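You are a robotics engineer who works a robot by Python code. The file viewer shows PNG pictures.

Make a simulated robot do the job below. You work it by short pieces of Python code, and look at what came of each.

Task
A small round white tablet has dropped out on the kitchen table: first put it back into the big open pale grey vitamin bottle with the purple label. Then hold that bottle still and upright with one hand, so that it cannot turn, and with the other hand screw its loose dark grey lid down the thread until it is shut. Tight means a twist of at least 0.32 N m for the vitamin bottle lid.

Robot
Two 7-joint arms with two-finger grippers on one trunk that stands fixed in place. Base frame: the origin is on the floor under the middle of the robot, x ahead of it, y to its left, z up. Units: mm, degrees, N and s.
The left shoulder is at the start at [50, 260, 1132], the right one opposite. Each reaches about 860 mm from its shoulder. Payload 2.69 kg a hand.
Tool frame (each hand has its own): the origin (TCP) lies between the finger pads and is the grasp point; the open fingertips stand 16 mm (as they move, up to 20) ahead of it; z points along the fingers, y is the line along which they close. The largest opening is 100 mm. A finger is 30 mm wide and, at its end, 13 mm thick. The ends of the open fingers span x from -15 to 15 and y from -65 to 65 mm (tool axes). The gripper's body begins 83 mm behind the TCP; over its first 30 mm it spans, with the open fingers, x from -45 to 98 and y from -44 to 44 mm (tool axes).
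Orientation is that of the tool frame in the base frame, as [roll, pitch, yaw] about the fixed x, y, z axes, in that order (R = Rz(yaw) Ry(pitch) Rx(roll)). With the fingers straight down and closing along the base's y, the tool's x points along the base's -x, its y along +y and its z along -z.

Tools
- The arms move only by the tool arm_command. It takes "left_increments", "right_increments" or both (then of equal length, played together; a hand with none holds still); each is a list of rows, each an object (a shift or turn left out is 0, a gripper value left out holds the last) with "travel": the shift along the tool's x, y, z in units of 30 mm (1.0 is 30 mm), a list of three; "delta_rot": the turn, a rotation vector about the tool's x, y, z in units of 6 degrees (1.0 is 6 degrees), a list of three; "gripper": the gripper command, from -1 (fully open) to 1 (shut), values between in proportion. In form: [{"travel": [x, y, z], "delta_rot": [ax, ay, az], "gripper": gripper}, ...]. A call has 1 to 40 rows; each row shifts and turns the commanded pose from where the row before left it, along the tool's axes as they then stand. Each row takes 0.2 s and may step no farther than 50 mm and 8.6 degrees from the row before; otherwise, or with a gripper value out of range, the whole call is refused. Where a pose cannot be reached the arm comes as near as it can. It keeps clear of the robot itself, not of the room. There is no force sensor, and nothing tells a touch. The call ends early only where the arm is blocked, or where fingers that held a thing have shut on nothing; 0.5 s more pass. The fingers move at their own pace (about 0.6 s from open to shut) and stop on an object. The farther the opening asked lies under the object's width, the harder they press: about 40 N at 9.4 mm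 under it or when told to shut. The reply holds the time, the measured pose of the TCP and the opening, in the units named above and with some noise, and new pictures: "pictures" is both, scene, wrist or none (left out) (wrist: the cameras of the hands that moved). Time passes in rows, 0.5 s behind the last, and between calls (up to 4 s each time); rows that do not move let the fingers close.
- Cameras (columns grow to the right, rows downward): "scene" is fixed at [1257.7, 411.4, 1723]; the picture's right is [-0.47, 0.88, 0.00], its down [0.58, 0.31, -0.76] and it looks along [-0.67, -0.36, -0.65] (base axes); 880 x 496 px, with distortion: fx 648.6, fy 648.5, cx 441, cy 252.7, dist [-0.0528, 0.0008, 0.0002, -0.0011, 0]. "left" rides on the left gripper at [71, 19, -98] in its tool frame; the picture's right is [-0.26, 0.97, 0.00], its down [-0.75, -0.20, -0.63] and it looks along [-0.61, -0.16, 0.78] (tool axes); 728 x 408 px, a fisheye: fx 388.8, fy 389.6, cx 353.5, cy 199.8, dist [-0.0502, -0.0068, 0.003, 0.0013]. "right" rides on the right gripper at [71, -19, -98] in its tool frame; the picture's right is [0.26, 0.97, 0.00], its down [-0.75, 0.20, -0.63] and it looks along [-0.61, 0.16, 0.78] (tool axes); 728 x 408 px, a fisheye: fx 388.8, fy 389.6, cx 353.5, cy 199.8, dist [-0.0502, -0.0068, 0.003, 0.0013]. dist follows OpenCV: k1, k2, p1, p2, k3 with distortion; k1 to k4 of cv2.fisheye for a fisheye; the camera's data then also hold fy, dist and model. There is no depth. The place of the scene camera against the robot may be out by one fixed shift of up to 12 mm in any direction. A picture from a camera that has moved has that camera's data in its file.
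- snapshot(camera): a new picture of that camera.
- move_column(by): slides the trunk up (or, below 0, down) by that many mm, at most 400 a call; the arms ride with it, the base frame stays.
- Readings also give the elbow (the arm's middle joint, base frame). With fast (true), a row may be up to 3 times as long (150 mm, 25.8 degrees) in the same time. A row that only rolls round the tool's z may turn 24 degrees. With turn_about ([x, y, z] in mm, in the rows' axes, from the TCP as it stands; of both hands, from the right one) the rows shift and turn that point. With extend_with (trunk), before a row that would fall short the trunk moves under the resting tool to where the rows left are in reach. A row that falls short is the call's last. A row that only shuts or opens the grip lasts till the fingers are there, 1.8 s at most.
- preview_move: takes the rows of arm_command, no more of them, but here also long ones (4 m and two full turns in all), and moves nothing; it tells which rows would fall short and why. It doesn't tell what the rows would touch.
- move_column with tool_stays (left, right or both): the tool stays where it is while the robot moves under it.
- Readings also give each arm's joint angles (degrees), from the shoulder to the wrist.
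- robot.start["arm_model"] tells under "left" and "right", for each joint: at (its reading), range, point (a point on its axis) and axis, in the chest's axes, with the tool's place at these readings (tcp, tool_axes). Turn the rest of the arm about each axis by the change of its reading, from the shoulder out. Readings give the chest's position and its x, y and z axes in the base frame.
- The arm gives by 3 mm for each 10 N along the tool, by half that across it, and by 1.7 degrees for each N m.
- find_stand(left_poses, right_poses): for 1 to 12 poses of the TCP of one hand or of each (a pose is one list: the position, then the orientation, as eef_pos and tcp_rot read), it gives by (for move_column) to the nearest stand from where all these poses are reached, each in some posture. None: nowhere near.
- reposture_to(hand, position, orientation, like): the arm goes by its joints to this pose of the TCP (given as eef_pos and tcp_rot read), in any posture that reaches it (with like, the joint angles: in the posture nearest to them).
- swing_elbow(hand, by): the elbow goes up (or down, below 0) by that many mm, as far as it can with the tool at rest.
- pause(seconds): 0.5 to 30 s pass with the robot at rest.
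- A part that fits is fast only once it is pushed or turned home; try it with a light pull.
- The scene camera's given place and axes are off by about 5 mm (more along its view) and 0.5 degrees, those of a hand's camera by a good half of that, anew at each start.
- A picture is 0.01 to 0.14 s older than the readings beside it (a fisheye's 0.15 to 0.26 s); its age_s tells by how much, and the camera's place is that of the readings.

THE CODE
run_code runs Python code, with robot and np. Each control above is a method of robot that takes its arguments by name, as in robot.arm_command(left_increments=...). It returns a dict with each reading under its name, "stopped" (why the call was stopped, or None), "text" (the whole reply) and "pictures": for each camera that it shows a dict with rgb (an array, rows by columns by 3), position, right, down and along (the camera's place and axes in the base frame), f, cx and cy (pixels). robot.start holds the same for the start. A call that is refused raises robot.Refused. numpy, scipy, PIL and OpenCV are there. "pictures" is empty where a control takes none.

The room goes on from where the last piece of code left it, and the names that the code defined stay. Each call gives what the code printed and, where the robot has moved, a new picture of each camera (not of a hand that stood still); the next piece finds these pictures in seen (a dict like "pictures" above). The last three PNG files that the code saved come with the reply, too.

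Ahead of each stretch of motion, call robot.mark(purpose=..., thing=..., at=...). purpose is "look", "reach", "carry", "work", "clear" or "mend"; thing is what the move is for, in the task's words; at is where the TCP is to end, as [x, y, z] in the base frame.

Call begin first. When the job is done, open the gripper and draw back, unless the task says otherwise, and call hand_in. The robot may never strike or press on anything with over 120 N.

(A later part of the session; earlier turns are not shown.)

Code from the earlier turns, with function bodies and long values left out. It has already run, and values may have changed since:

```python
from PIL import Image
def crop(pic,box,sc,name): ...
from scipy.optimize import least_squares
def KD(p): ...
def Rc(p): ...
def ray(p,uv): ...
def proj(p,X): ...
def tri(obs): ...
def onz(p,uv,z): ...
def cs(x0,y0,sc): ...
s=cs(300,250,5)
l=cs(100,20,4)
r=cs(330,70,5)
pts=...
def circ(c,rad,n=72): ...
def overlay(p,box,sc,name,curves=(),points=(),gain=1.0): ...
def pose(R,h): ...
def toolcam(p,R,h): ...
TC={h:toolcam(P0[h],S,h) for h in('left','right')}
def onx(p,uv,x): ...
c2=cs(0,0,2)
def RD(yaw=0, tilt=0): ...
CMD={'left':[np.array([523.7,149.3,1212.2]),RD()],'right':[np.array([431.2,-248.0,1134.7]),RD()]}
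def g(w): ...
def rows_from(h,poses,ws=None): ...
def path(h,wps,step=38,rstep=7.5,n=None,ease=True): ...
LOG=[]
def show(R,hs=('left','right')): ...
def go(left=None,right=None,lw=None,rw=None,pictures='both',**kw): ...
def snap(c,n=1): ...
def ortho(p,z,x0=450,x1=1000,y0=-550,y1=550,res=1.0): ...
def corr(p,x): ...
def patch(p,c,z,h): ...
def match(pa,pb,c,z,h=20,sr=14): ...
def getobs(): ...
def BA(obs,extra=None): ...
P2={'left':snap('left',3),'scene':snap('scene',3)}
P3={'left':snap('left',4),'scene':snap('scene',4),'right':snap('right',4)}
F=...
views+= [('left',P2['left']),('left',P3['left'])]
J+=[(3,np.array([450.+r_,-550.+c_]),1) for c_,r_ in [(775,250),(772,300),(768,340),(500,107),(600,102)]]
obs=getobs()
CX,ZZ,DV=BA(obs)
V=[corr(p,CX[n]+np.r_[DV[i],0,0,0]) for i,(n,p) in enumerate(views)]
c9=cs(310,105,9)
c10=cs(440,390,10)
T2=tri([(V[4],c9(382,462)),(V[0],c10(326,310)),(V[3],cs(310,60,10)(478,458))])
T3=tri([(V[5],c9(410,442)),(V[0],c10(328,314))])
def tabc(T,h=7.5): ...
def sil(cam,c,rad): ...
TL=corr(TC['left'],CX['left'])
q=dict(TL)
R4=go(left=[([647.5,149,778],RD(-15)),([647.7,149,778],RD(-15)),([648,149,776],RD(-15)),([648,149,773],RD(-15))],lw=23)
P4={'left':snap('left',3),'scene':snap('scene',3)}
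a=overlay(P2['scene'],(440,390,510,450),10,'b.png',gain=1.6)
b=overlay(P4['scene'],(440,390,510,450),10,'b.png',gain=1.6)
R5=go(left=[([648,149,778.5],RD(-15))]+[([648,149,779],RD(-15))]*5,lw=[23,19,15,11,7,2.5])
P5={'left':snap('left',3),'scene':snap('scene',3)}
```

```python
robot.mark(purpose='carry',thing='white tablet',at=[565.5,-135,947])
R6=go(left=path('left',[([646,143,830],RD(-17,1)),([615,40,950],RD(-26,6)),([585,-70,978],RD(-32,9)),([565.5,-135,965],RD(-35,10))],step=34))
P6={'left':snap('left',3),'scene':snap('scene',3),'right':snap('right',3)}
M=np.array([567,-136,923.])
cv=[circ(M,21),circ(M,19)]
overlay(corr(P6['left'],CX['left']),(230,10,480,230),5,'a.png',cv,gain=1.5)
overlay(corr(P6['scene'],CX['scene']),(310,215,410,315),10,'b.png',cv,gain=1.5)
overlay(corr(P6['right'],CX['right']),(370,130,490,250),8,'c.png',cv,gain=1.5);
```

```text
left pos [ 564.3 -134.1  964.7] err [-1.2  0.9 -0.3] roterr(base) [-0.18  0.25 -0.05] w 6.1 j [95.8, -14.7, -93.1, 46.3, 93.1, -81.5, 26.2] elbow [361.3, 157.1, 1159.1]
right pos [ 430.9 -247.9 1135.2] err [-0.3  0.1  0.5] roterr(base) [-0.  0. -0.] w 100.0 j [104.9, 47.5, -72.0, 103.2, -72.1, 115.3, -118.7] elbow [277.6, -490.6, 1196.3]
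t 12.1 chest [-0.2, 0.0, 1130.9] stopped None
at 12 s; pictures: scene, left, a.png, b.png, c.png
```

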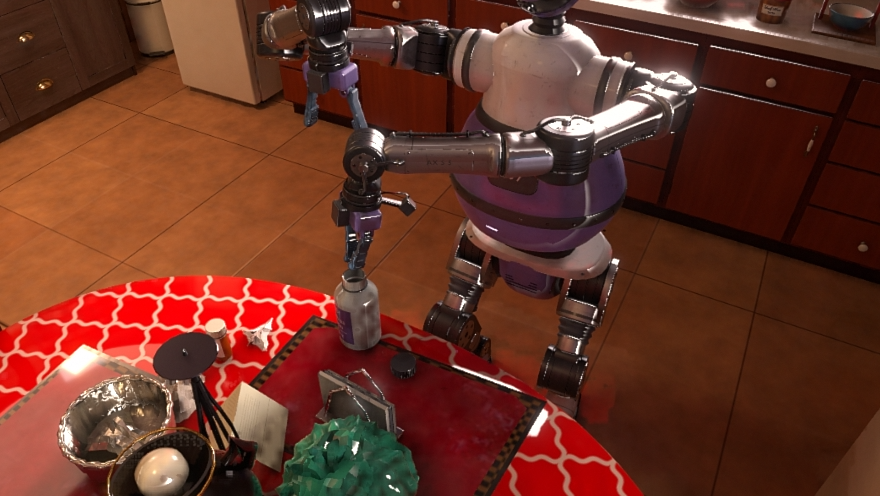

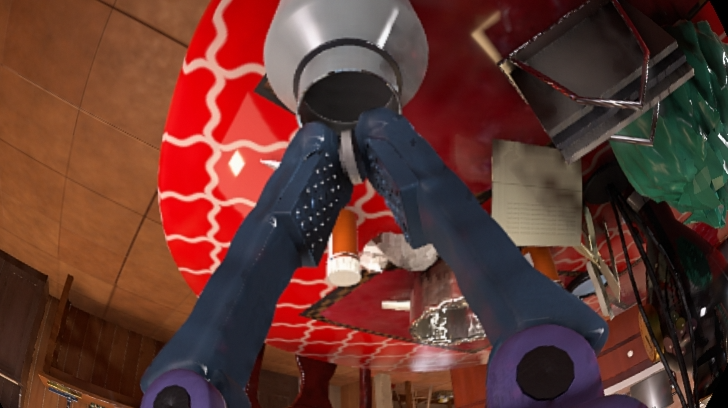

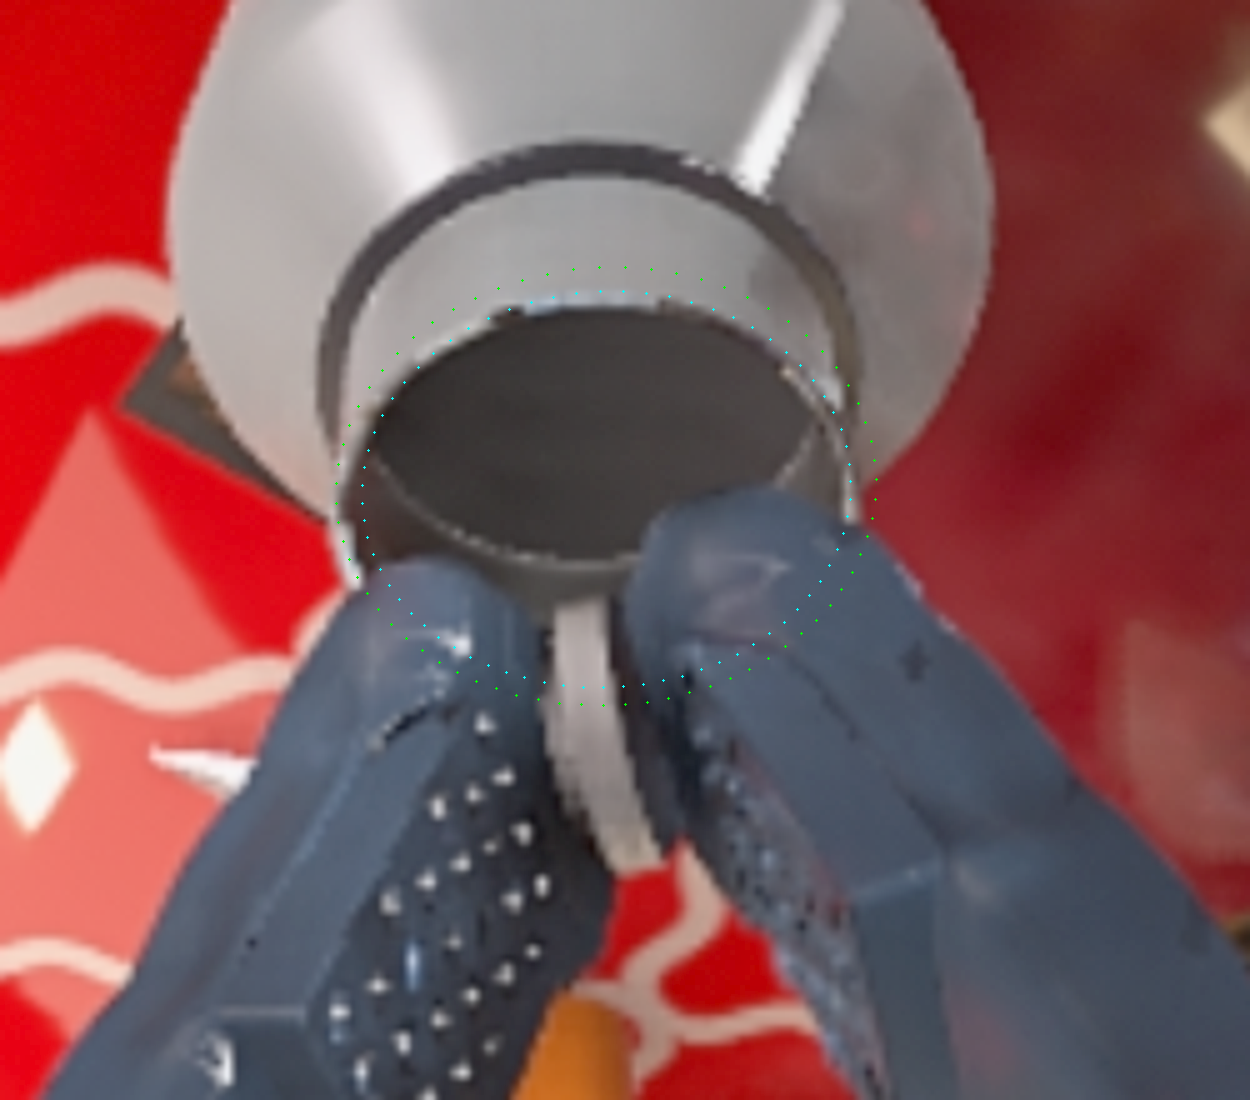

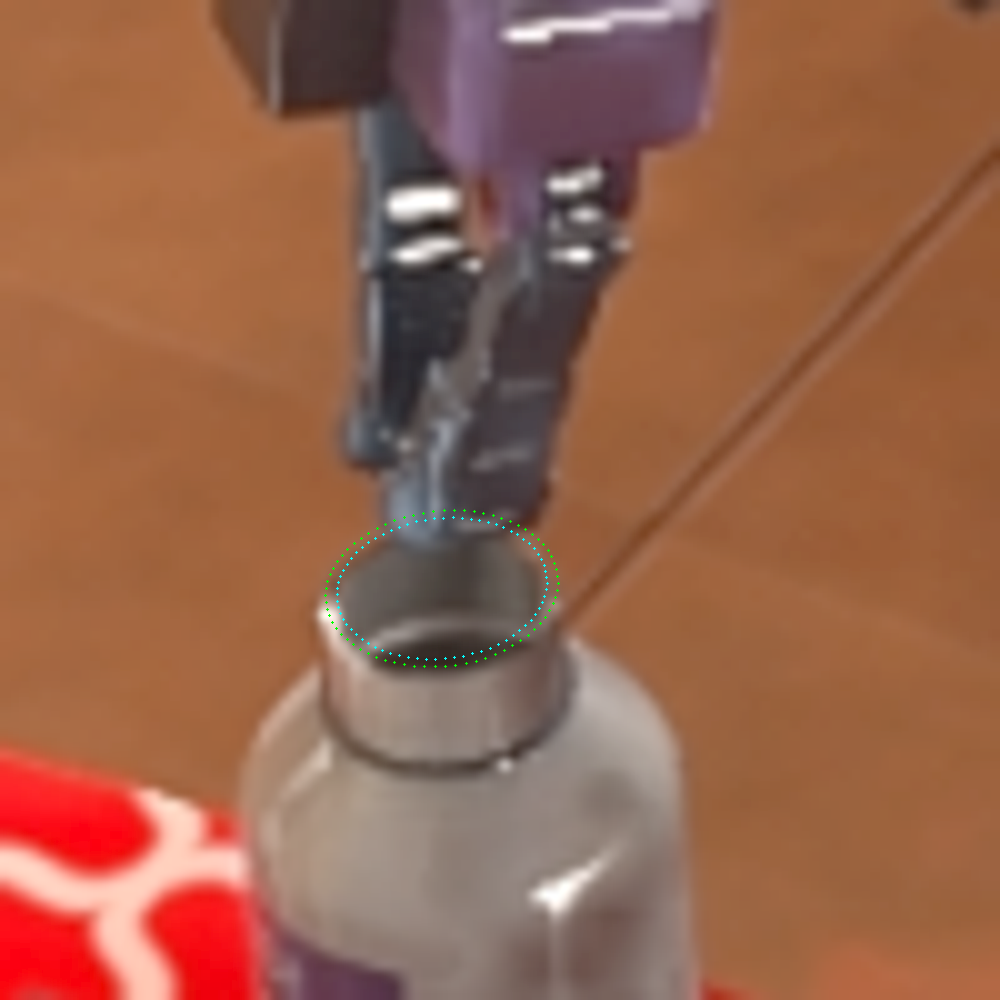

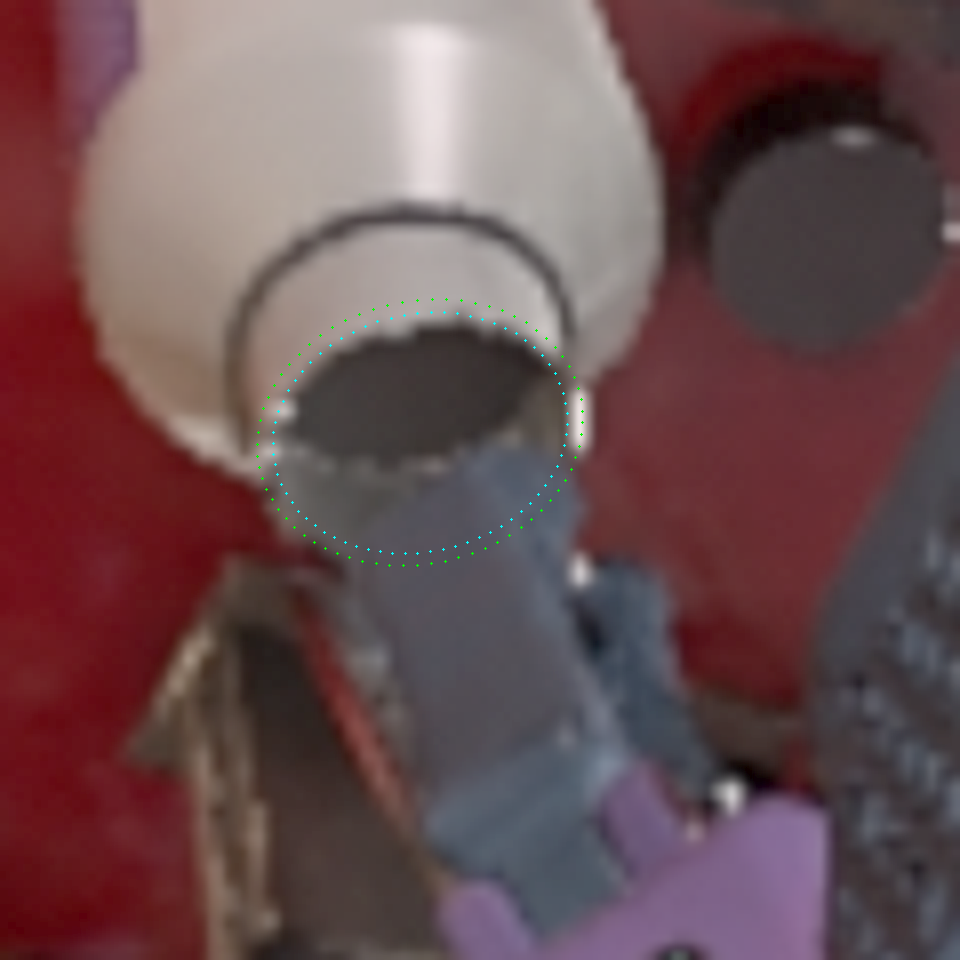

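```python
Rt=RD(-35,10)
R7=go(left=[([566,-136,955],Rt),([566.3,-136.7,949],Rt),([566.3,-136.7,948.5],Rt),([566.3,-136.7,948.5],Rt),([566.3,-136.7,948.5],Rt)],lw=[2.5,2.5,2.5,13,22])
P7={'left':snap('left',3),'scene':snap('scene',3),'right':snap('right',3)}
overlay(P7['left'],(230,10,480,230),5,'a.png',gain=1.5)
overlay(P7['scene'],(280,215,480,415),5,'b.png',gain=1.5);
```

```text
left pos [ 564.8 -134.7  947.7] err [-1.5  2.  -0.8] roterr(base) [-0.32  0.23 -0.07] w 21.9 j [94.0, -14.9, -93.7, 46.0, 91.9, -80.1, 26.1] elbow [363.9, 156.5, 1149.9]
right pos [ 430.9 -247.9 1135.1] err [-0.3  0.1  0.4] roterr(base) [-0.  0. -0.] w 100.0 j [104.9, 47.6, -72.0, 103.2, -72.1, 115.3, -118.7] elbow [277.6, -490.6, 1196.3]
t 13.4 chest [-0.2, 0.0, 1130.8] stopped None
at 13 s; pictures: scene, left, a.png, b.png
```

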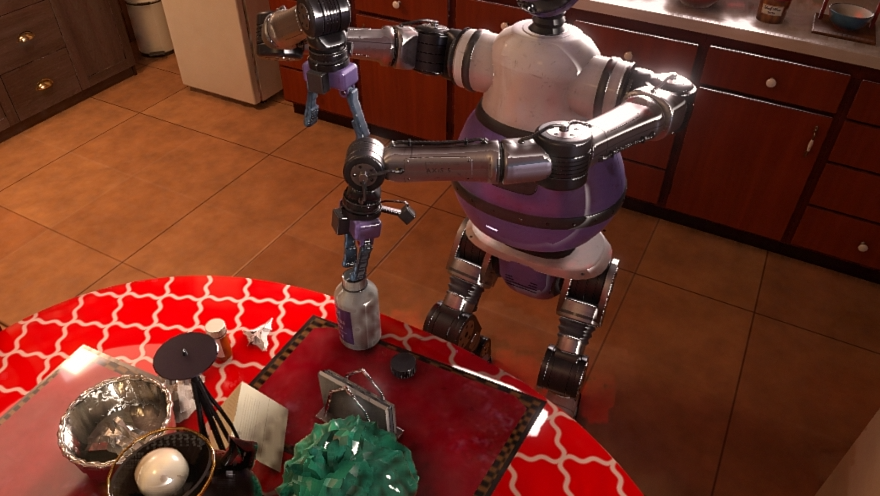

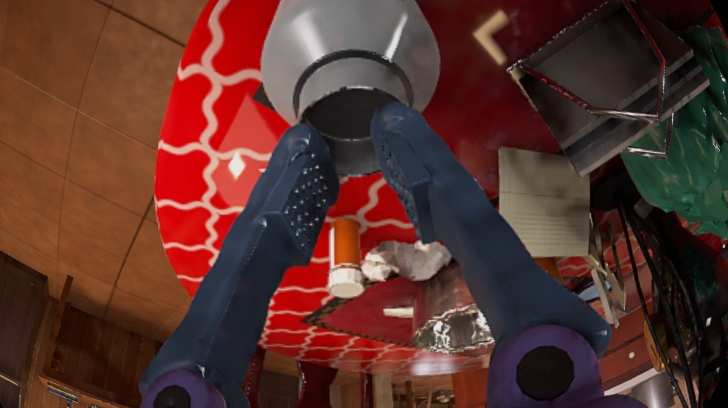

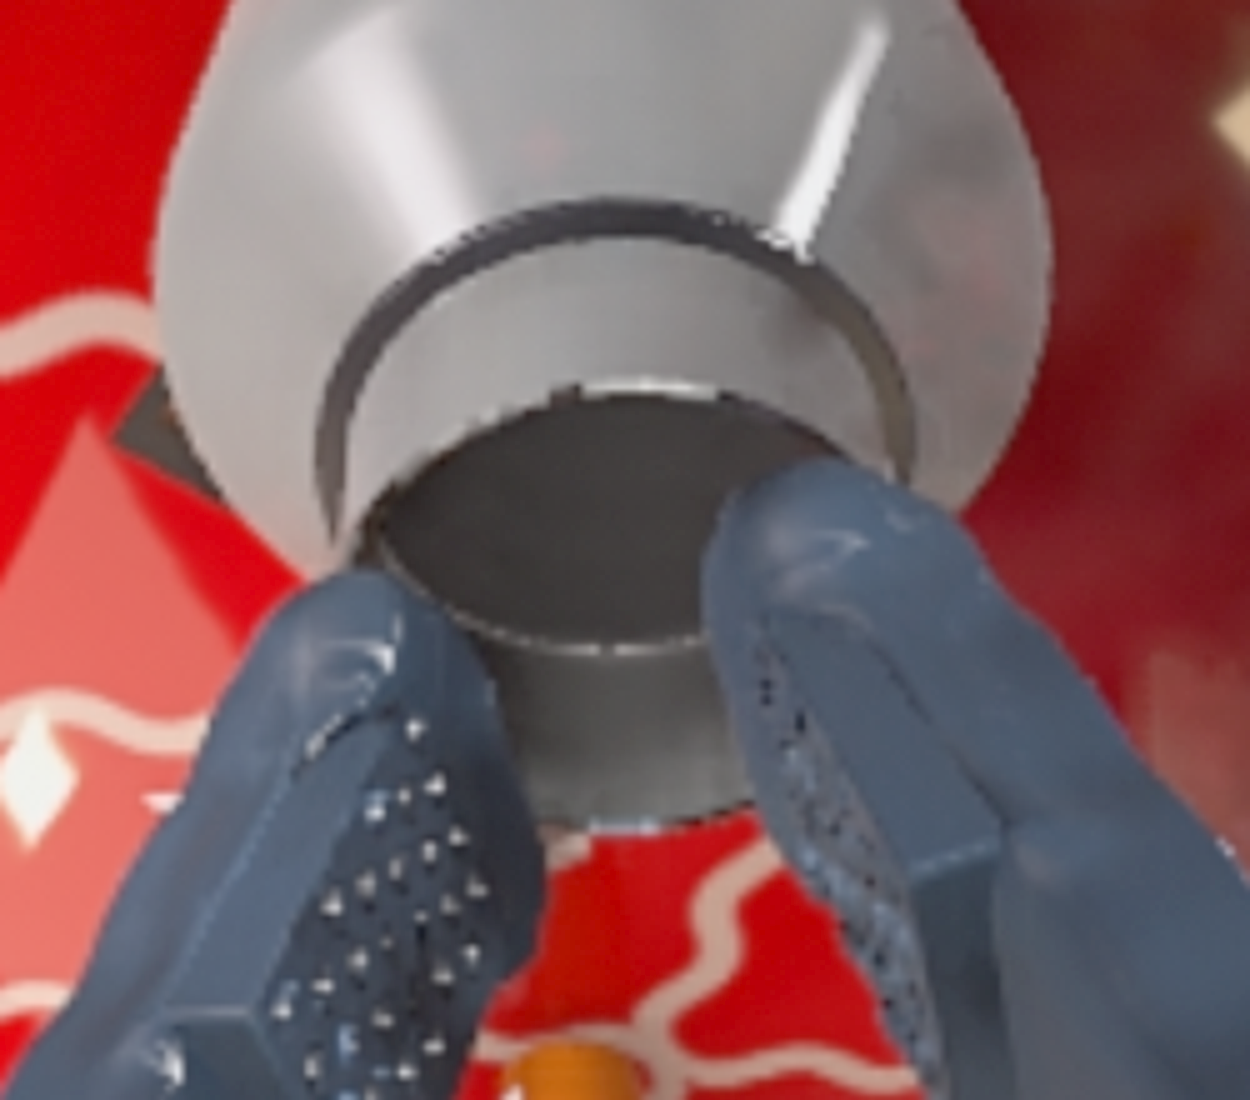

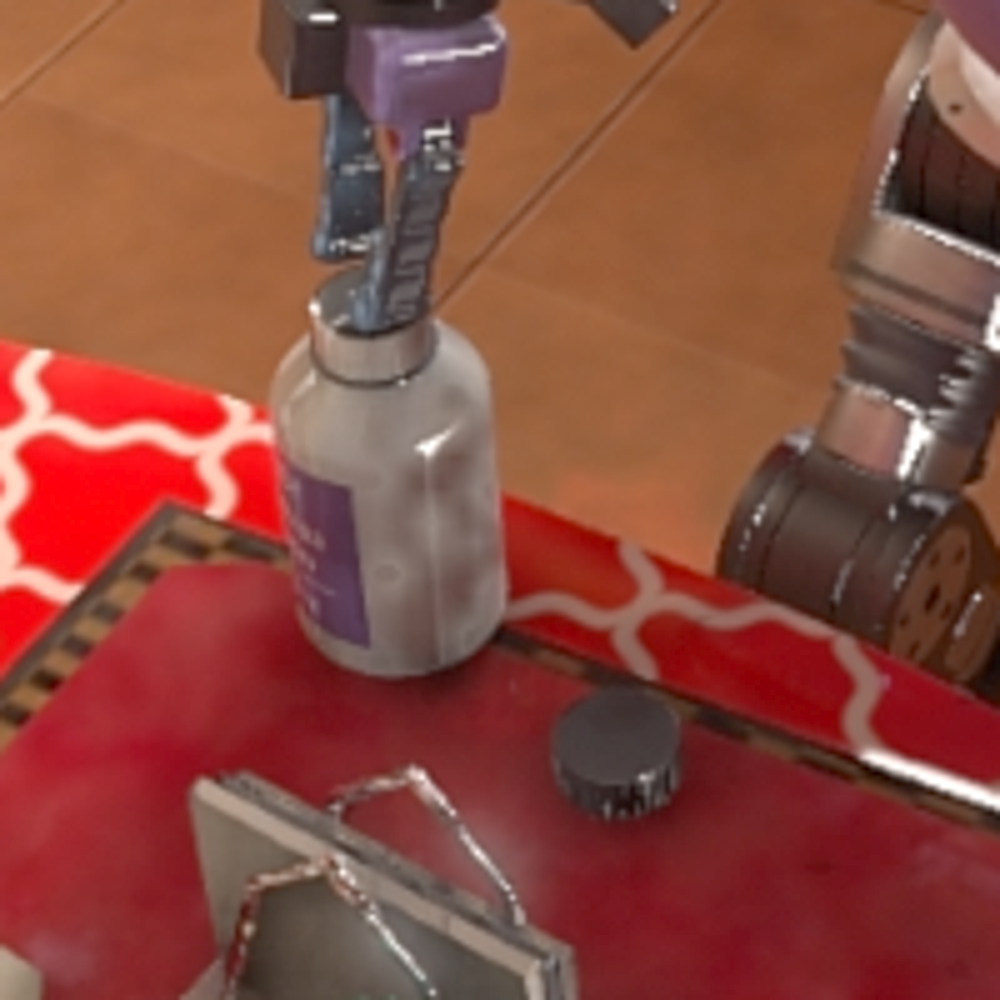

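```python
views+= [('left',P6['left']),('left',P7['left'])]
obs=getobs(); print(len(obs),[sum(o[1]==i for o in obs) for i in range(len(views))])
CX,ZZ,DV=BA(obs)
V=[corr(p,CX[n]+np.r_[DV[i],0,0,0]) for i,(n,p) in enumerate(views)]
def fitcirc(data,x0,fixz=None):
    def f(x):
        z=x[2] if fixz is None else fixz; res=[]
        for p,uvs in data:
            c=proj(p,circ([x[0],x[1],z],x[3],720)); ctr=c.mean(0)
            for uv in uvs:
                i=np.argmin(np.linalg.norm(c[:-1]-uv,axis=1)); t=c[i+1]-c[i]; t/=np.linalg.norm(t); d=np.array(uv)-c[i]
                res.append(t[0]*d[1]-t[1]*d[0])
        return np.array(res)
    s_=least_squares(f,x0,diff_step=1e-4); return s_.x,np.sqrt(np.mean(s_.fun**2))
ca=cs(230,10,5)
in6=[ca(*u) for u in [(600,308),(480,333),(400,388),(345,490),(720,330),(820,420),(845,490)]]
in7=[ca(*u) for u in [(640,393),(500,422),(420,470),(780,418),(630,820),(730,808)]]
print('rim inner',fitcirc([(V[6],in6),(V[7],in7)],[567,-137,923,19]))
ring6=[ca(*u) for u in [(595,140),(450,175),(355,265),(318,370),(750,183),(835,280),(860,370)]]
ring7=[ca(*u) for u in [(625,197),(480,228),(365,325),(315,450),(780,232),(880,335),(915,440)]]
print('ring outer',fitcirc([(V[6],ring6),(V[7],ring7),(V[2],[r(455,425),r(375,452),r(340,520),r(530,455),r(560,500)]),(V[0],[s(275,214),s(230,201),s(320,197)])],[567,-137,904,23]))
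mo=fitcirc([(V[6],in6),(V[7],in7)],[567,-137,923,19],fixz=923)[0]
print('mouth',tri([(V[i],pts['mouth'][i]) for i in range(3)]+[(V[7],proj(V[7],[mo[0],mo[1],923])[0])]))
cb=cs(0,110,6)
lt=[cb(*u) for u in [(300,358),(240,372),(212,440),(240,560),(330,680),(480,742),(550,680),(540,570),(430,425)]]
ls=[s(*u) for u in [(520,514),(454,560),(580,556),(515,608)]]
ll=[l(*u) for u in [(560,200),(620,265),(683,205),(620,143)]]
lr=[r(*u) for u in [(641,455),(712,520),(793,440),(722,383)]]
print('lid top',fitcirc([(V[3],lt),(V[0],ls),(V[1],ll),(V[2],lr)],[599,-19,778,24]))
lb=[cb(*u) for u in [(400,238),(470,255),(560,330),(625,430),(636,510)]]
print('lid bottom',fitcirc([(V[3],lb)],[599,-19,758,24],fixz=ZZ[1]))
Bc=np.array([567,-136.])
cv=[circ([*Bc,878],41,120),circ([*Bc,770],41,120)]
overlay(V[6],(230,0,480,230),4,'a.png',cv,gain=1.3);overlay(V[2],(330,70,490,220),6,'b.png',cv,gain=1.3);overlay(V[0],(310,255,410,355),9,'c.png',cv,gain=1.3);
```

```text
120 [20, 28, 22, 18, 10, 13, 4, 5]
rms px 0.17959267277840624 z [755.37 756.58] [2.44 2.43]
scene [-1.24  2.89 -0.19 -0.13 -0.18  0.17  0.06  0.66  0.43] sd [4.03 4.34 4.63 0.24 0.22 0.14 0.36 1.87 1.9 ]
left [ 0.09  0.44  3.97 -0.21 -0.15  0.07 -0.01  0.07 -0.12] sd [1.32 1.59 2.6  0.17 0.2  0.11 0.14 1.21 1.01]
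right [ 1.48  0.23 -2.    0.02 -0.13  0.1  -0.26 -0.5  -0.17] sd [1.94 1.63 2.48 0.18 0.23 0.13 0.31 1.42 1.2 ]
[[-0.    0.01 -0.   -0.   -0.    0.  ]
 [ 0.35 -0.03 -0.14 -0.02 -0.02 -0.03]
 [ 0.05  0.01 -0.04  0.   -0.    0.  ]
 [-0.43  0.19 -0.31  0.03 -0.29  0.36]
 [-0.24  0.02 -0.05  0.01  0.04  0.02]
 [ 0.19 -0.    1.05 -0.01  0.06 -0.02]
 [ 1.3  -0.66 -0.06 -0.02 -0.03 -0.03]
 [-0.5   0.23  0.18  0.01  0.02 -0.  ]]
rim inner (array([ 571.94, -140.12,  914.96,   21.04]), np.float64(1.1170430522355463))
ring outer (array([ 568.38, -135.69,  900.84,   23.69]), np.float64(1.0319655801116256))
mouth (array([ 567.91, -135.53,  921.72]), [0.4, 0.4, 0.1, 0.6])
lid top (array([599.42, -18.68, 778.43,  23.61]), np.float64(0.41832309545958407))
lid bottom (array([598.97, -20.75, 761.67,  23.25]), np.float64(0.24940523294162278))
at 13 s; pictures: a.png, b.png, c.png
```

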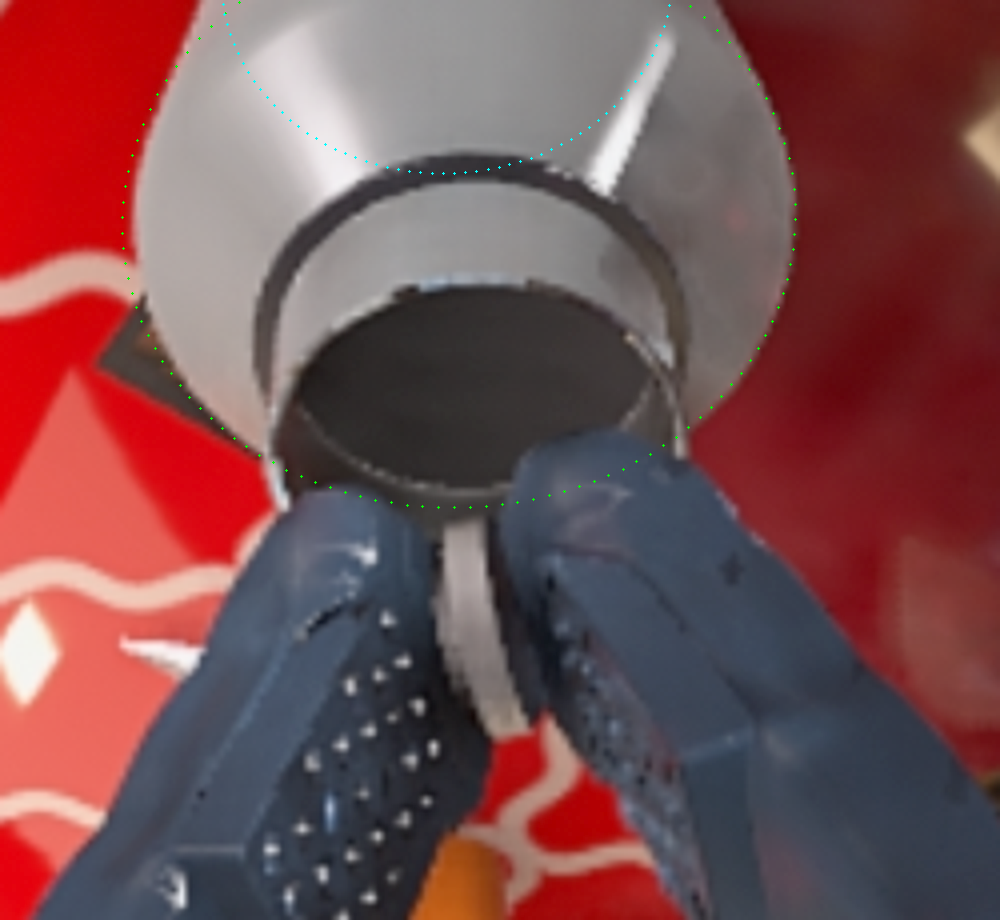

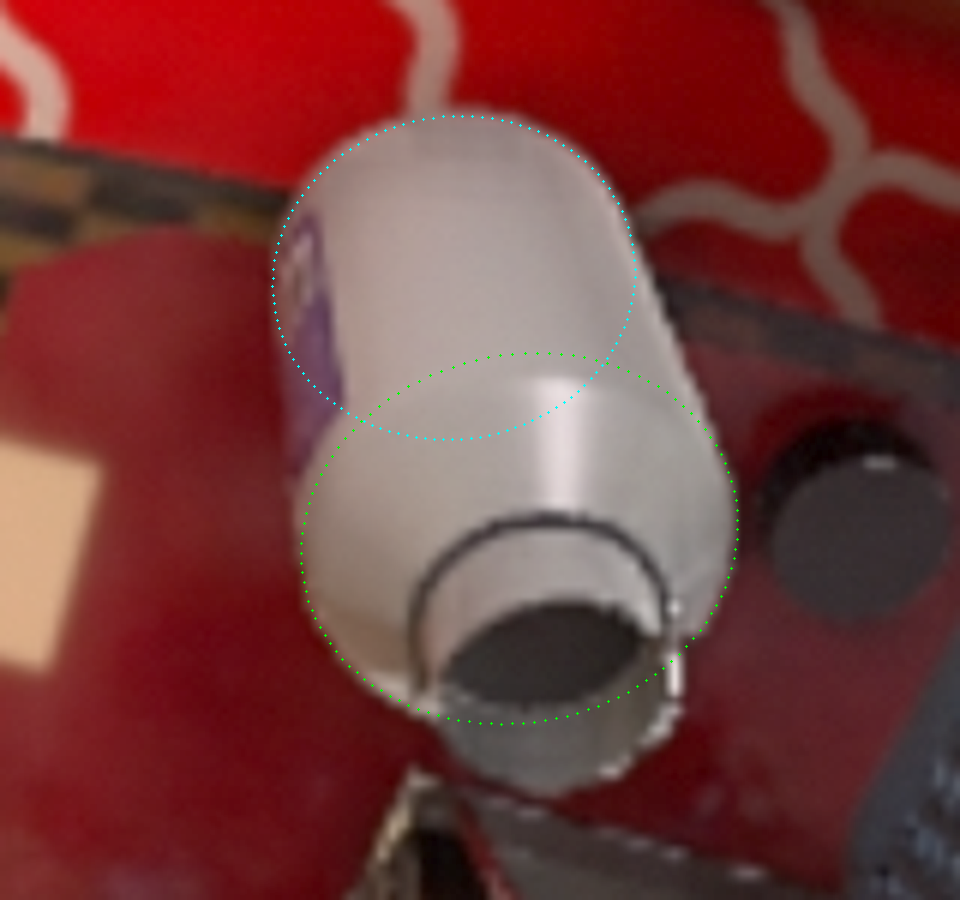

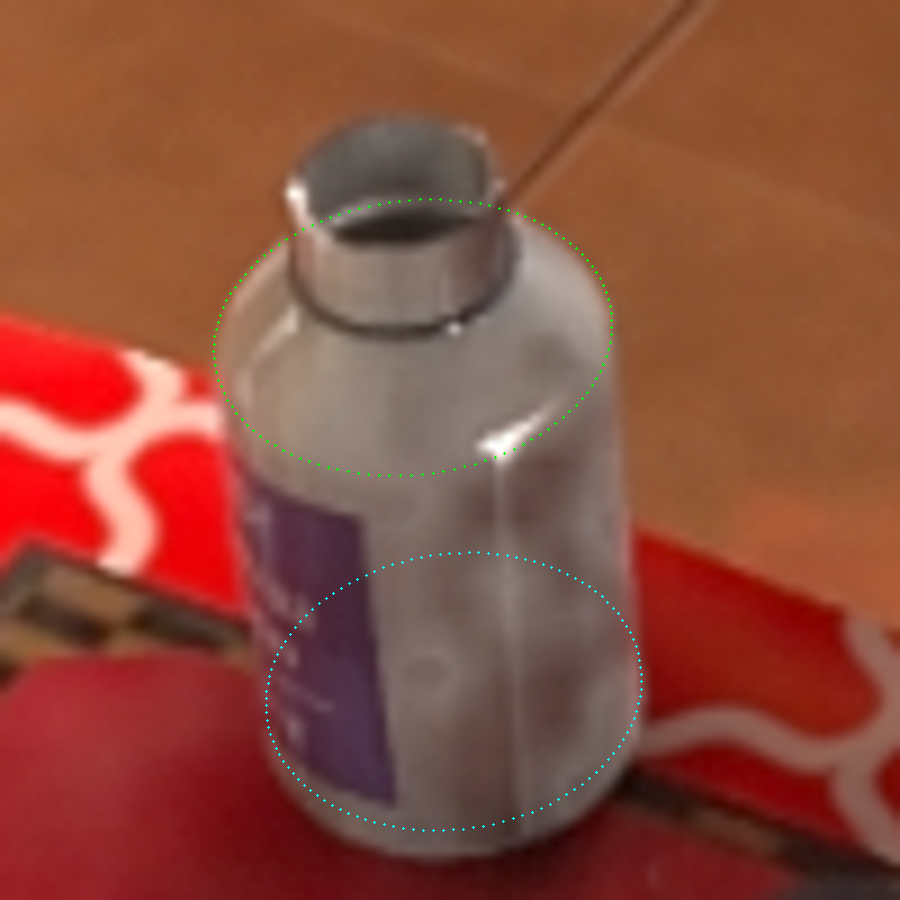

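```python
Bc=np.array([568,-135.7]); RL=RD(-28,90); aL=RL.apply([0,0,1])
LW=np.array([*Bc,835])-aL*125
pl=path('left',[([549,-126,964],RD(-34,22)),([492,-95,940],RD(-31,52)),(LW,RL)])
pr=path('right',[([535,-115,1045],RD(-2)),([595,-25,930],RD(-5)),([599.4,-18.7,830],RD(-5))],step=42)
k=5; n=max(len(pl),k+len(pr))
PL=pl+[pl[-1]]*(n-len(pl)); PR=[tuple(CMD['right'])]*k+pr+[pr[-1]]*(n-k-len(pr))
def spheres(h,p,r_):
    sg=1 if h=='left' else -1
    S_=[(p+r_.apply(v),rad) for v,rad in [([0,55,5],20),([0,-55,5],20),([0,45,-40],20),([0,-45,-40],20),([0,0,-100],60),([0,0,-150],45),([0,0,-205],60),([82,19*sg,-108],30)]]
    w=p+r_.apply([0,0,-205]); sh=np.array([50,260*sg,1132.]); d=w-sh; L=np.linalg.norm(d); o=np.cross([0,0,1],d)*sg; o/=np.linalg.norm(o)
    e=sh+d/2+o*np.sqrt(max(330**2-L*L/4,0))
    return S_+[(w+(e-w)*t,50) for t in(.25,.5,.75,1)]
def clear(a,b): return min(np.linalg.norm(x-y)-r1-r2 for x,r1 in spheres('left',*a) for y,r2 in spheres('right',*b))
bot=[(np.array([*Bc,z]),rad) for z,rad in[(780,41),(800,41),(820,41),(840,41),(870,41),(910,24)]]
def clb(h,a): return min(np.linalg.norm(x-y)-r1-r2 for x,r1 in spheres(h,*a) for y,r2 in bot)
print(n,[(int(clear(a,b)),int(clb('left',a)),int(clb('right',b))) for a,b in zip(PL,PR)])
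e=(np.array([599.4,-18.7,782]),RD(-5)); print(clear(PL[-1],e),clb('right',e))
print(robot.preview_move(left_increments=rows_from('left',PL),right_increments=rows_from('right',PR))['text'])
```

```text
18 [(49, 21, 221), (45, 26, 221), (45, 31, 221), (56, 36, 221), (77, 42, 221), (83, 50, 211), (85, 56, 191), (89, 58, 163), (104, 59, 138), (126, 62, 117), (138, 67, 83), (138, 69, 53), (134, 71, 31), (119, 71, 20), (94, 71, 11), (78, 71, 5), (70, 71, 6), (56, 71, 6)]
11.803834395954134 6.726643945413528
every row is in reach
at 13 s; pictures: scene
```

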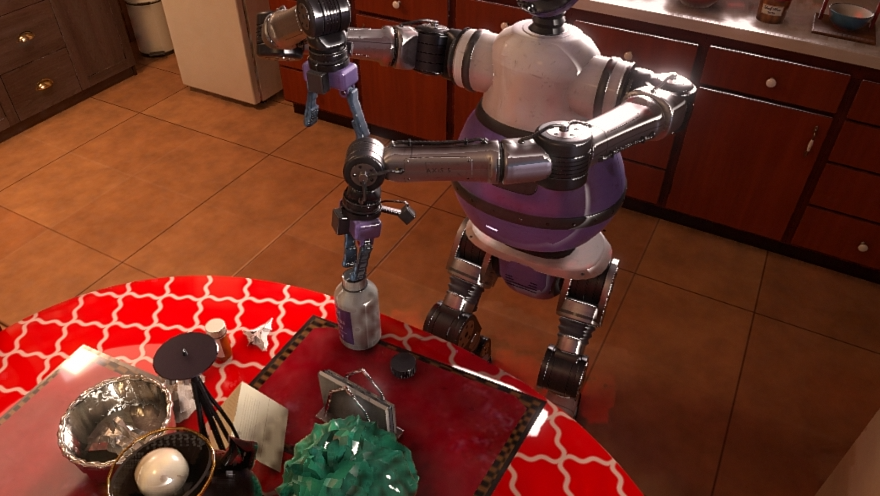

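```python
RL=RD(-25,90); aL=RL.apply([0,0,1]); LW=np.array([*Bc,830])-aL*132
pl=path('left',[([549,-126,964],RD(-34,22)),([490,-97,940],RD(-30,52)),(LW,RL)])
pr=path('right',[([535,-110,1055],RD(-2)),([596,-22,945],RD(-5)),([599.4,-18.7,826],RD(-5))],step=42)
k=4; n=max(len(pl),k+len(pr))
PL=pl+[pl[-1]]*(n-len(pl)); PR=[tuple(CMD['right'])]*k+pr+[pr[-1]]*(n-k-len(pr))
cl=[int(clear(a,b)) for a,b in zip(PL,PR)]; print(cl,clear(PL[-1],e)); assert min(cl)>30
robot.mark(purpose='reach',thing='dark grey lid (right hand) and vitamin bottle (left hand)',at=[599.4,-18.7,782])
R8=go(left=PL,right=PR,lw=[22,22,22]+[100]*(n-3),rw=[100]*k+[68]*(n-k))
P8={'left':snap('left',3),'scene':snap('scene',3),'right':snap('right',3)}
Lc=np.array([599.4,-18.7,778.4])
overlay(corr(P8['right'],CX['right']),(200,30,520,250),4,'a.png',[circ(Lc,23.6),circ([*Lc[:2],757],23.6)],gain=1.8)
overlay(corr(P8['scene'],CX['scene']),(300,230,520,410),5,'b.png',gain=1.5);
```

```text
[49, 45, 45, 55, 64, 63, 65, 80, 105, 132, 144, 152, 148, 123, 102, 88, 73, 61] 22.0829319565499
left pos [446.  -79.3 829.1] err [-2.37  0.61 -0.9 ] roterr(base) [0.17 0.1  0.  ] w 99.9 j [69.1, 3.2, -127.4, 100.8, -32.7, -88.8, 120.3] elbow [354.9, 266.2, 1000.1]
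right pos [599.6 -18.8 824.6] err [ 0.2 -0.1 -1.4] roterr(base) [ 0.19 -0.12  0.3 ] w 68.1 j [84.6, 0.1, -101.2, 48.7, -86.7, 77.8, -126.5] elbow [378.3, -242.5, 1093.2]
t 17.5 chest [-0.2, 0.0, 1131.2] stopped None
at 17 s; pictures: scene, right, left, a.png, b.png
```

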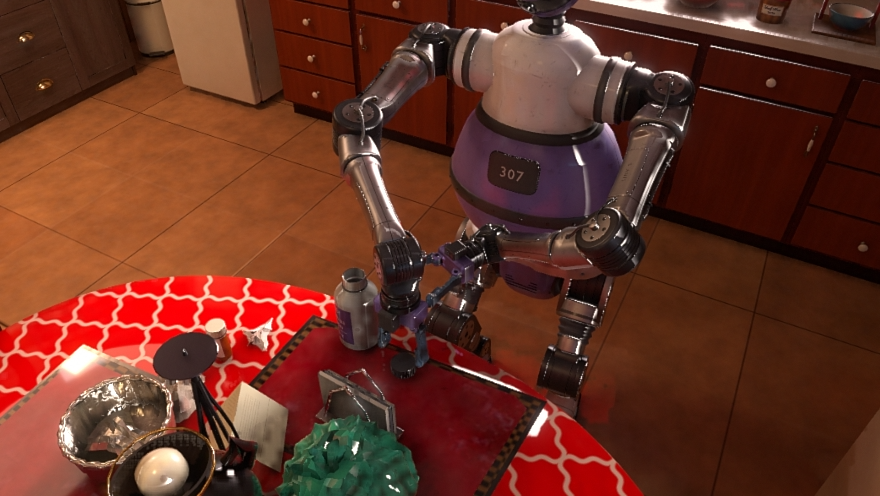

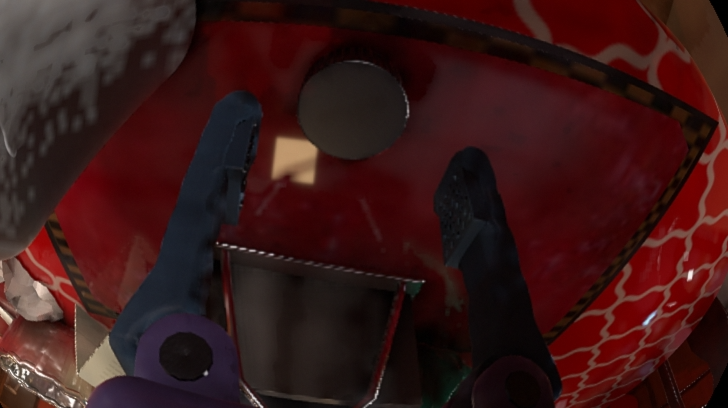

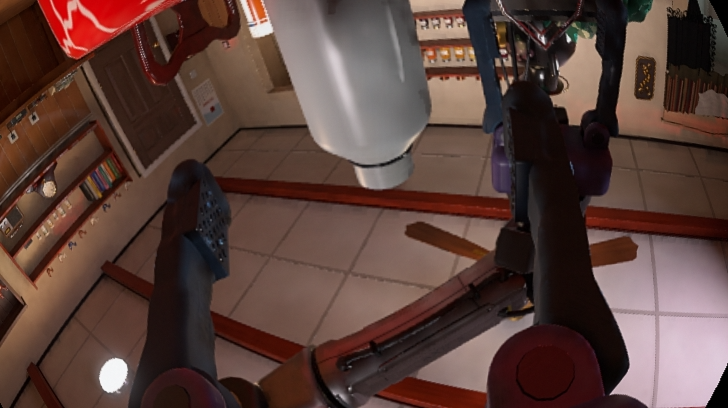

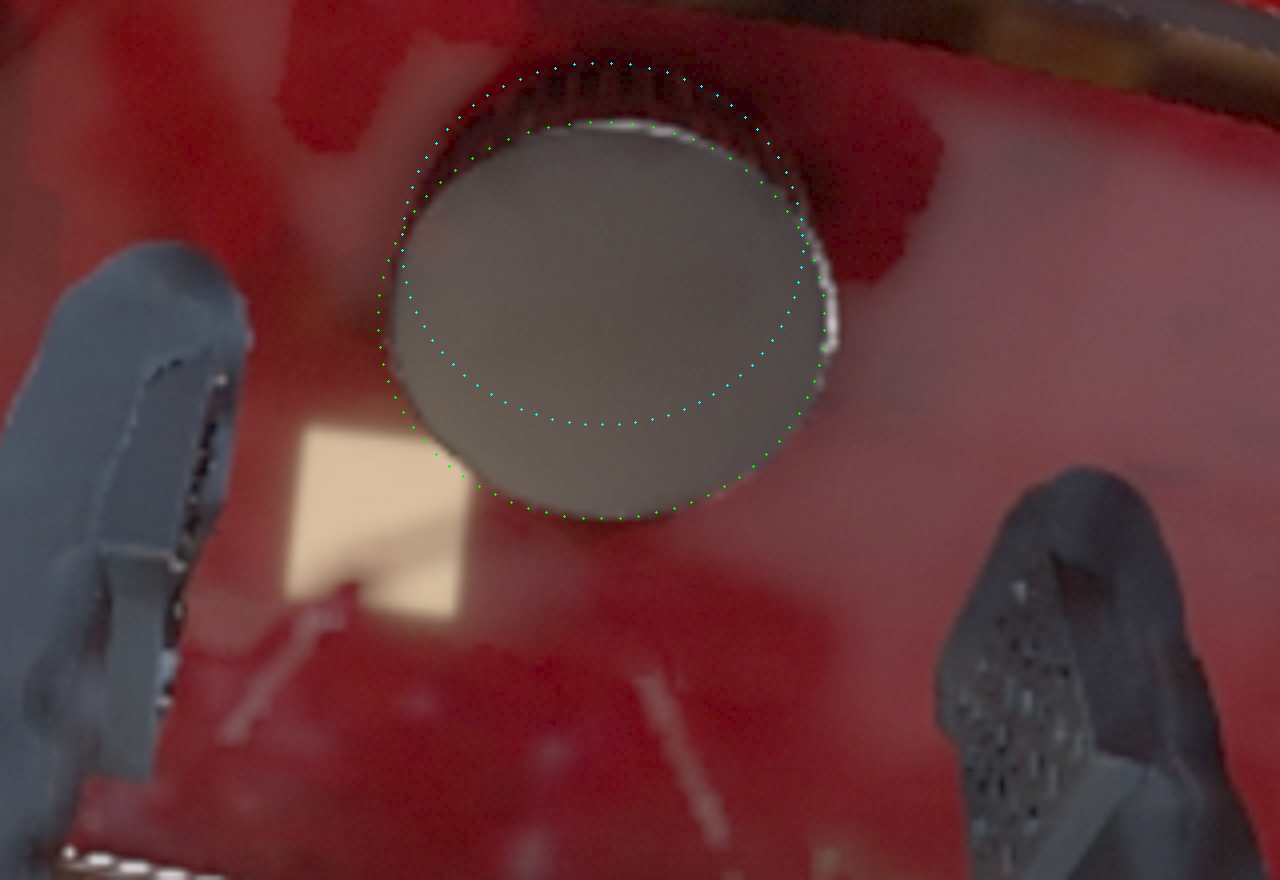

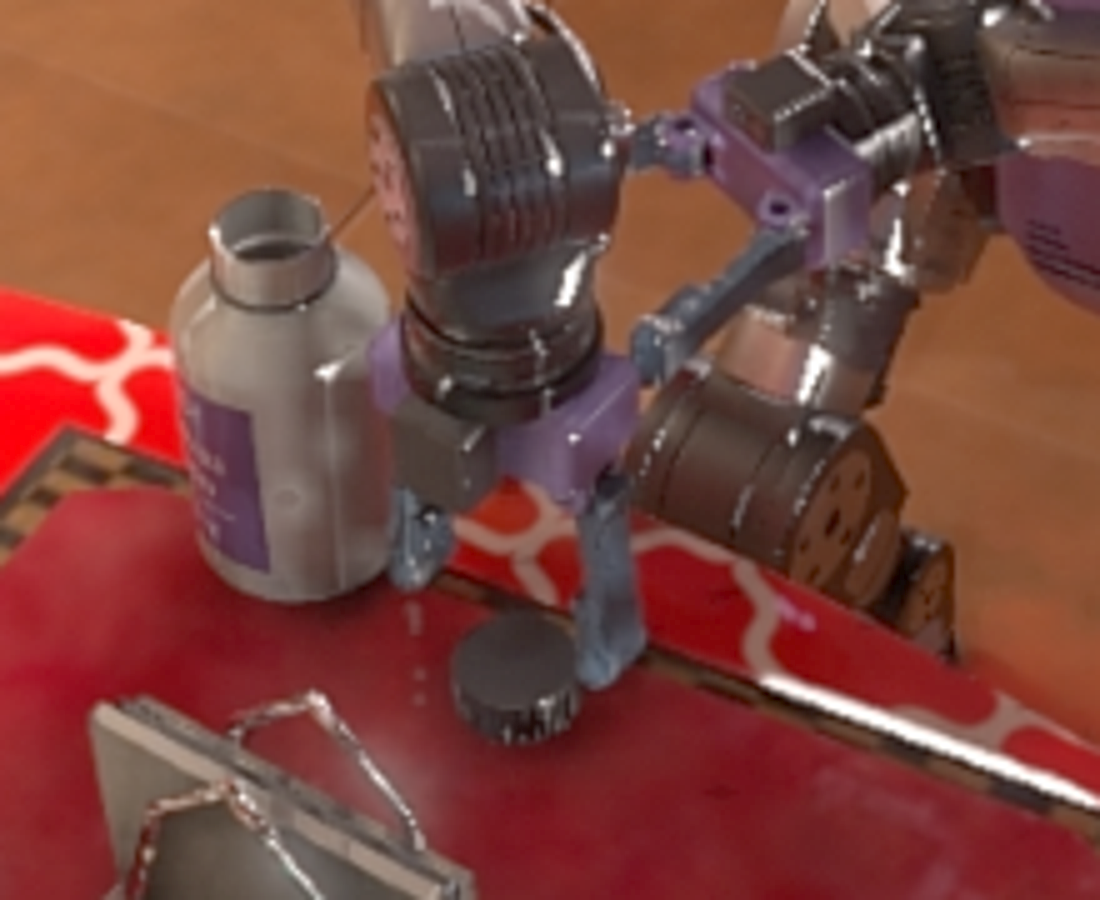

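```python
views+= [('right',P8['right'])]
obs=getobs(); print(len(obs),[sum(o[1]==i for o in obs) for i in range(len(views))])
c4=cs(200,30,4); c7=cs(440,140,7)
TN={h:dict(TC[h]) for h in TC}
for h,sg in(('left',1),('right',-1)):
    ps=[toolcam(R['pictures'][h],R,h)['position'] for R,_ in LOG if h in R['pictures']]+[TC[h]['position']]; print(h,np.mean(ps,0),len(ps))
    TN[h]['position']=np.array([70.3,18.9*sg,-98.]); 
    al=np.array([-0.609,-0.163*sg,0.7763]); al/=np.linalg.norm(al); ri=np.array([-0.2588*sg,0.9659,0]); TN[h]['along']=al;TN[h]['right']=ri;TN[h]['down']=np.cross(al,ri)
pairs={'left':[(F[k]['Ar'],F[k]['Br']) for k in F],'right':[(c2(411,326),c7(438,612)),(c4(166,553),c4(1094,755))]}
def extra(cx):
    res=[]; op={}
    for h in pairs:
        t=corr(TN[h],cx[h])
        for i,(a,b) in enumerate(pairs[h]):
            A_,B_=onx(t,a,9.6),onx(t,b,9.6); res.append((A_[1]+B_[1])/2/0.3)
            if i==0: op[h]=np.array([B_[1]-A_[1],(A_[2]+B_[2])/2])
    return np.r_[res,(op['left']-op['right'])/0.4]
print(extra(CX))
CX,ZZ,DV=BA(obs,extra); print(extra(CX))
V=[corr(p,CX[n]+np.r_[DV[i],0,0,0]) for i,(n,p) in enumerate(views)]
l8=[c4(*u) for u in [(615,119),(500,145),(415,225),(391,320),(425,430),(520,503),(610,521),(720,495),(810,415),(838,320),(815,235),(720,145)]]
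print('lid top',fitcirc([(V[3],lt),(V[0],ls),(V[1],ll),(V[2],lr),(V[8],l8)],[599,-19,778,24]))
print('lid top, right only',fitcirc([(V[8],l8)],[599,-19,778,24],fixz=778.4))
print('ring outer',fitcirc([(V[6],ring6),(V[7],ring7),(V[2],[r(455,425),r(375,452),r(340,520),r(530,455),r(560,500)]),(V[0],[s(275,214),s(230,201),s(320,197)])],[567,-137,904,23]))
overlay(corr(P8['left'],CX['left']),(260,0,460,200),5,'a.png',[circ([*Bc,922],20.7),circ([*Bc,901.5],23.6),circ([*Bc,878],41),circ([*Bc,800],41)],gain=1.3);
```

```text
133 [20, 29, 22, 18, 10, 12, 4, 5, 13]
left [ 69.78  18.93 -98.12] 9
right [ 69.26 -18.5  -98.19] 2
[ 2.33  1.54  1.23  7.45  6.95  2.48 -0.85]
rms px 0.20592226643171052 z [754.41 755.72] [1.97 1.96]
scene [-2.63  2.11  0.33 -0.08 -0.19  0.15  0.04  0.56  0.23] sd [3.76 4.1  4.41 0.23 0.21 0.13 0.35 1.84 1.85]
left [-0.37  0.61  5.46 -0.32 -0.16  0.06 -0.03  0.33 -0.69] sd [0.24 1.27 1.78 0.16 0.2  0.09 0.12 1.19 0.93]
right [-0.7  -0.01 -2.02  0.07 -0.14  0.11 -0.12 -0.87  0.29] sd [0.35 1.29 1.95 0.17 0.22 0.11 0.22 1.43 1.08]
[[-0.01  0.01  0.   -0.   -0.    0.  ]
 [ 0.22 -0.02 -0.28 -0.01 -0.01 -0.03]
 [ 0.16  0.05 -0.05  0.   -0.   -0.04]
 [-0.42  0.28 -0.34  0.03 -0.29  0.35]
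 [-0.25  0.07 -0.11  0.    0.04  0.02]
 [ 0.19 -0.02  0.87 -0.01  0.08 -0.03]
 [ 1.5  -0.59 -0.04 -0.02 -0.04 -0.02]
 [-0.3   0.2   0.17  0.    0.01  0.01]
 [-0.08 -0.18  0.18 -0.01 -0.    0.04]]
[ 0.63 -0.1  -0.4   0.36 -0.16  0.51 -0.53]
lid top (array([599.63, -19.62, 777.46,  23.76]), np.float64(0.5020161883151006))
lid top, right only (array([599.03, -19.66, 778.11,  23.64]), np.float64(0.32476878116655267))
ring outer (array([ 569.04, -136.88,  899.75,   23.74]), np.float64(1.0563108496224198))
at 17 s; pictures: a.png
```

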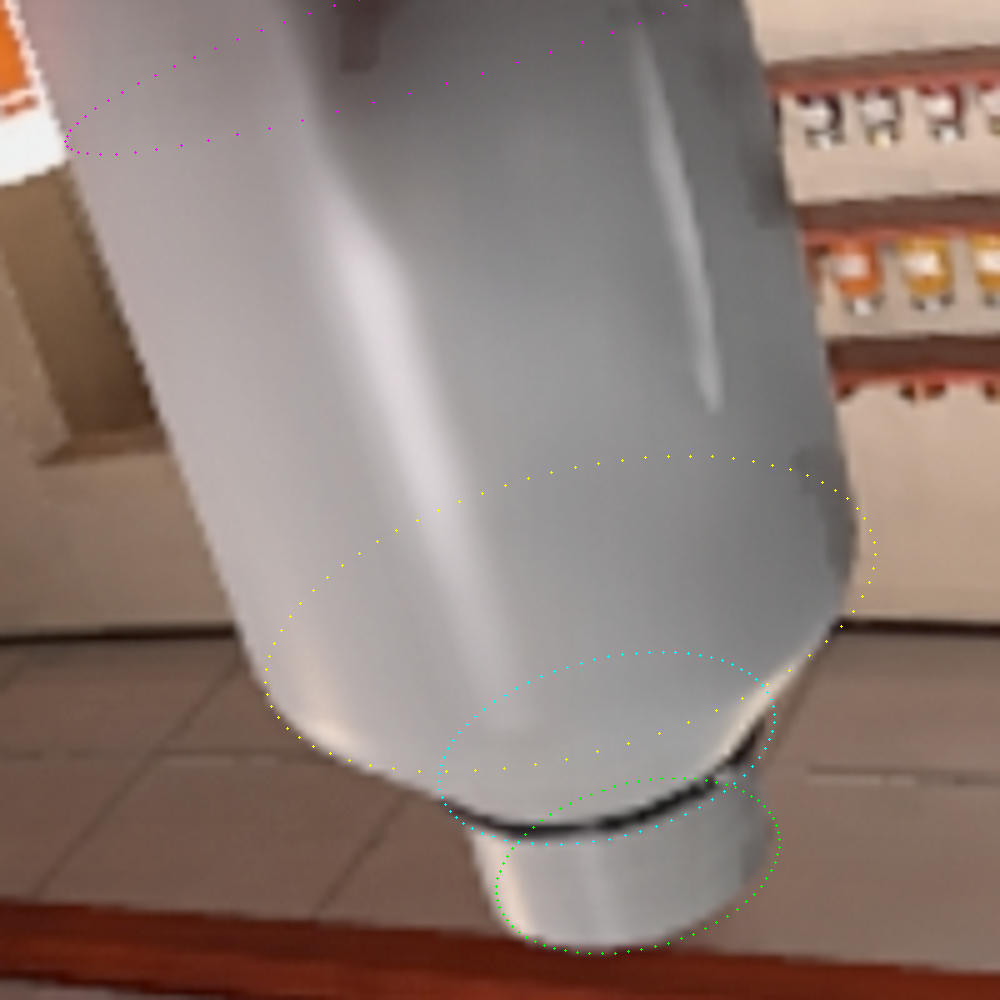

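```python
Rr=RD(-5)
R9=go(right=[([599.3,-19.3,812],Rr),([599.3,-19.6,795],Rr),([599.3,-19.6,786],Rr)]+[([599.3,-19.6,783],Rr)]*5,rw=[68,68,64,58,52,46,40,40])
P9={'left':snap('left',2),'scene':snap('scene',3),'right':snap('right',3)}
TR=corr(TN['right'],CX['right']); q=dict(TR); q['rgb']=P9['right']['rgb']
overlay(q,(200,60,520,280),4,'a.png',[circ([0,0,5],23.7),circ([0,0,26],23.7)],gain=2.0)
overlay(corr(P9['scene'],CX['scene']),(360,310,450,400),10,'b.png',gain=1.6);
```

```text
left pos [445.9 -79.3 829. ] err [-2.47  0.61 -1.  ] roterr(base) [ 0.25  0.16 -0.1 ] w 99.9 j [69.1, 3.2, -127.4, 100.8, -32.7, -88.8, 120.3] elbow [354.9, 266.2, 1000.1]
right pos [599.7 -18.9 782.9] err [ 0.4  0.7 -0.1] roterr(base) [0.11 0.09 0.1 ] w 47.3 j [80.4, -1.7, -102.4, 44.2, -88.0, 74.7, -128.3] elbow [372.6, -230.3, 1074.0]
t 19.4 chest [-0.2, 0.0, 1131.2] stopped None
at 19 s; pictures: scene, right, a.png, b.png
```

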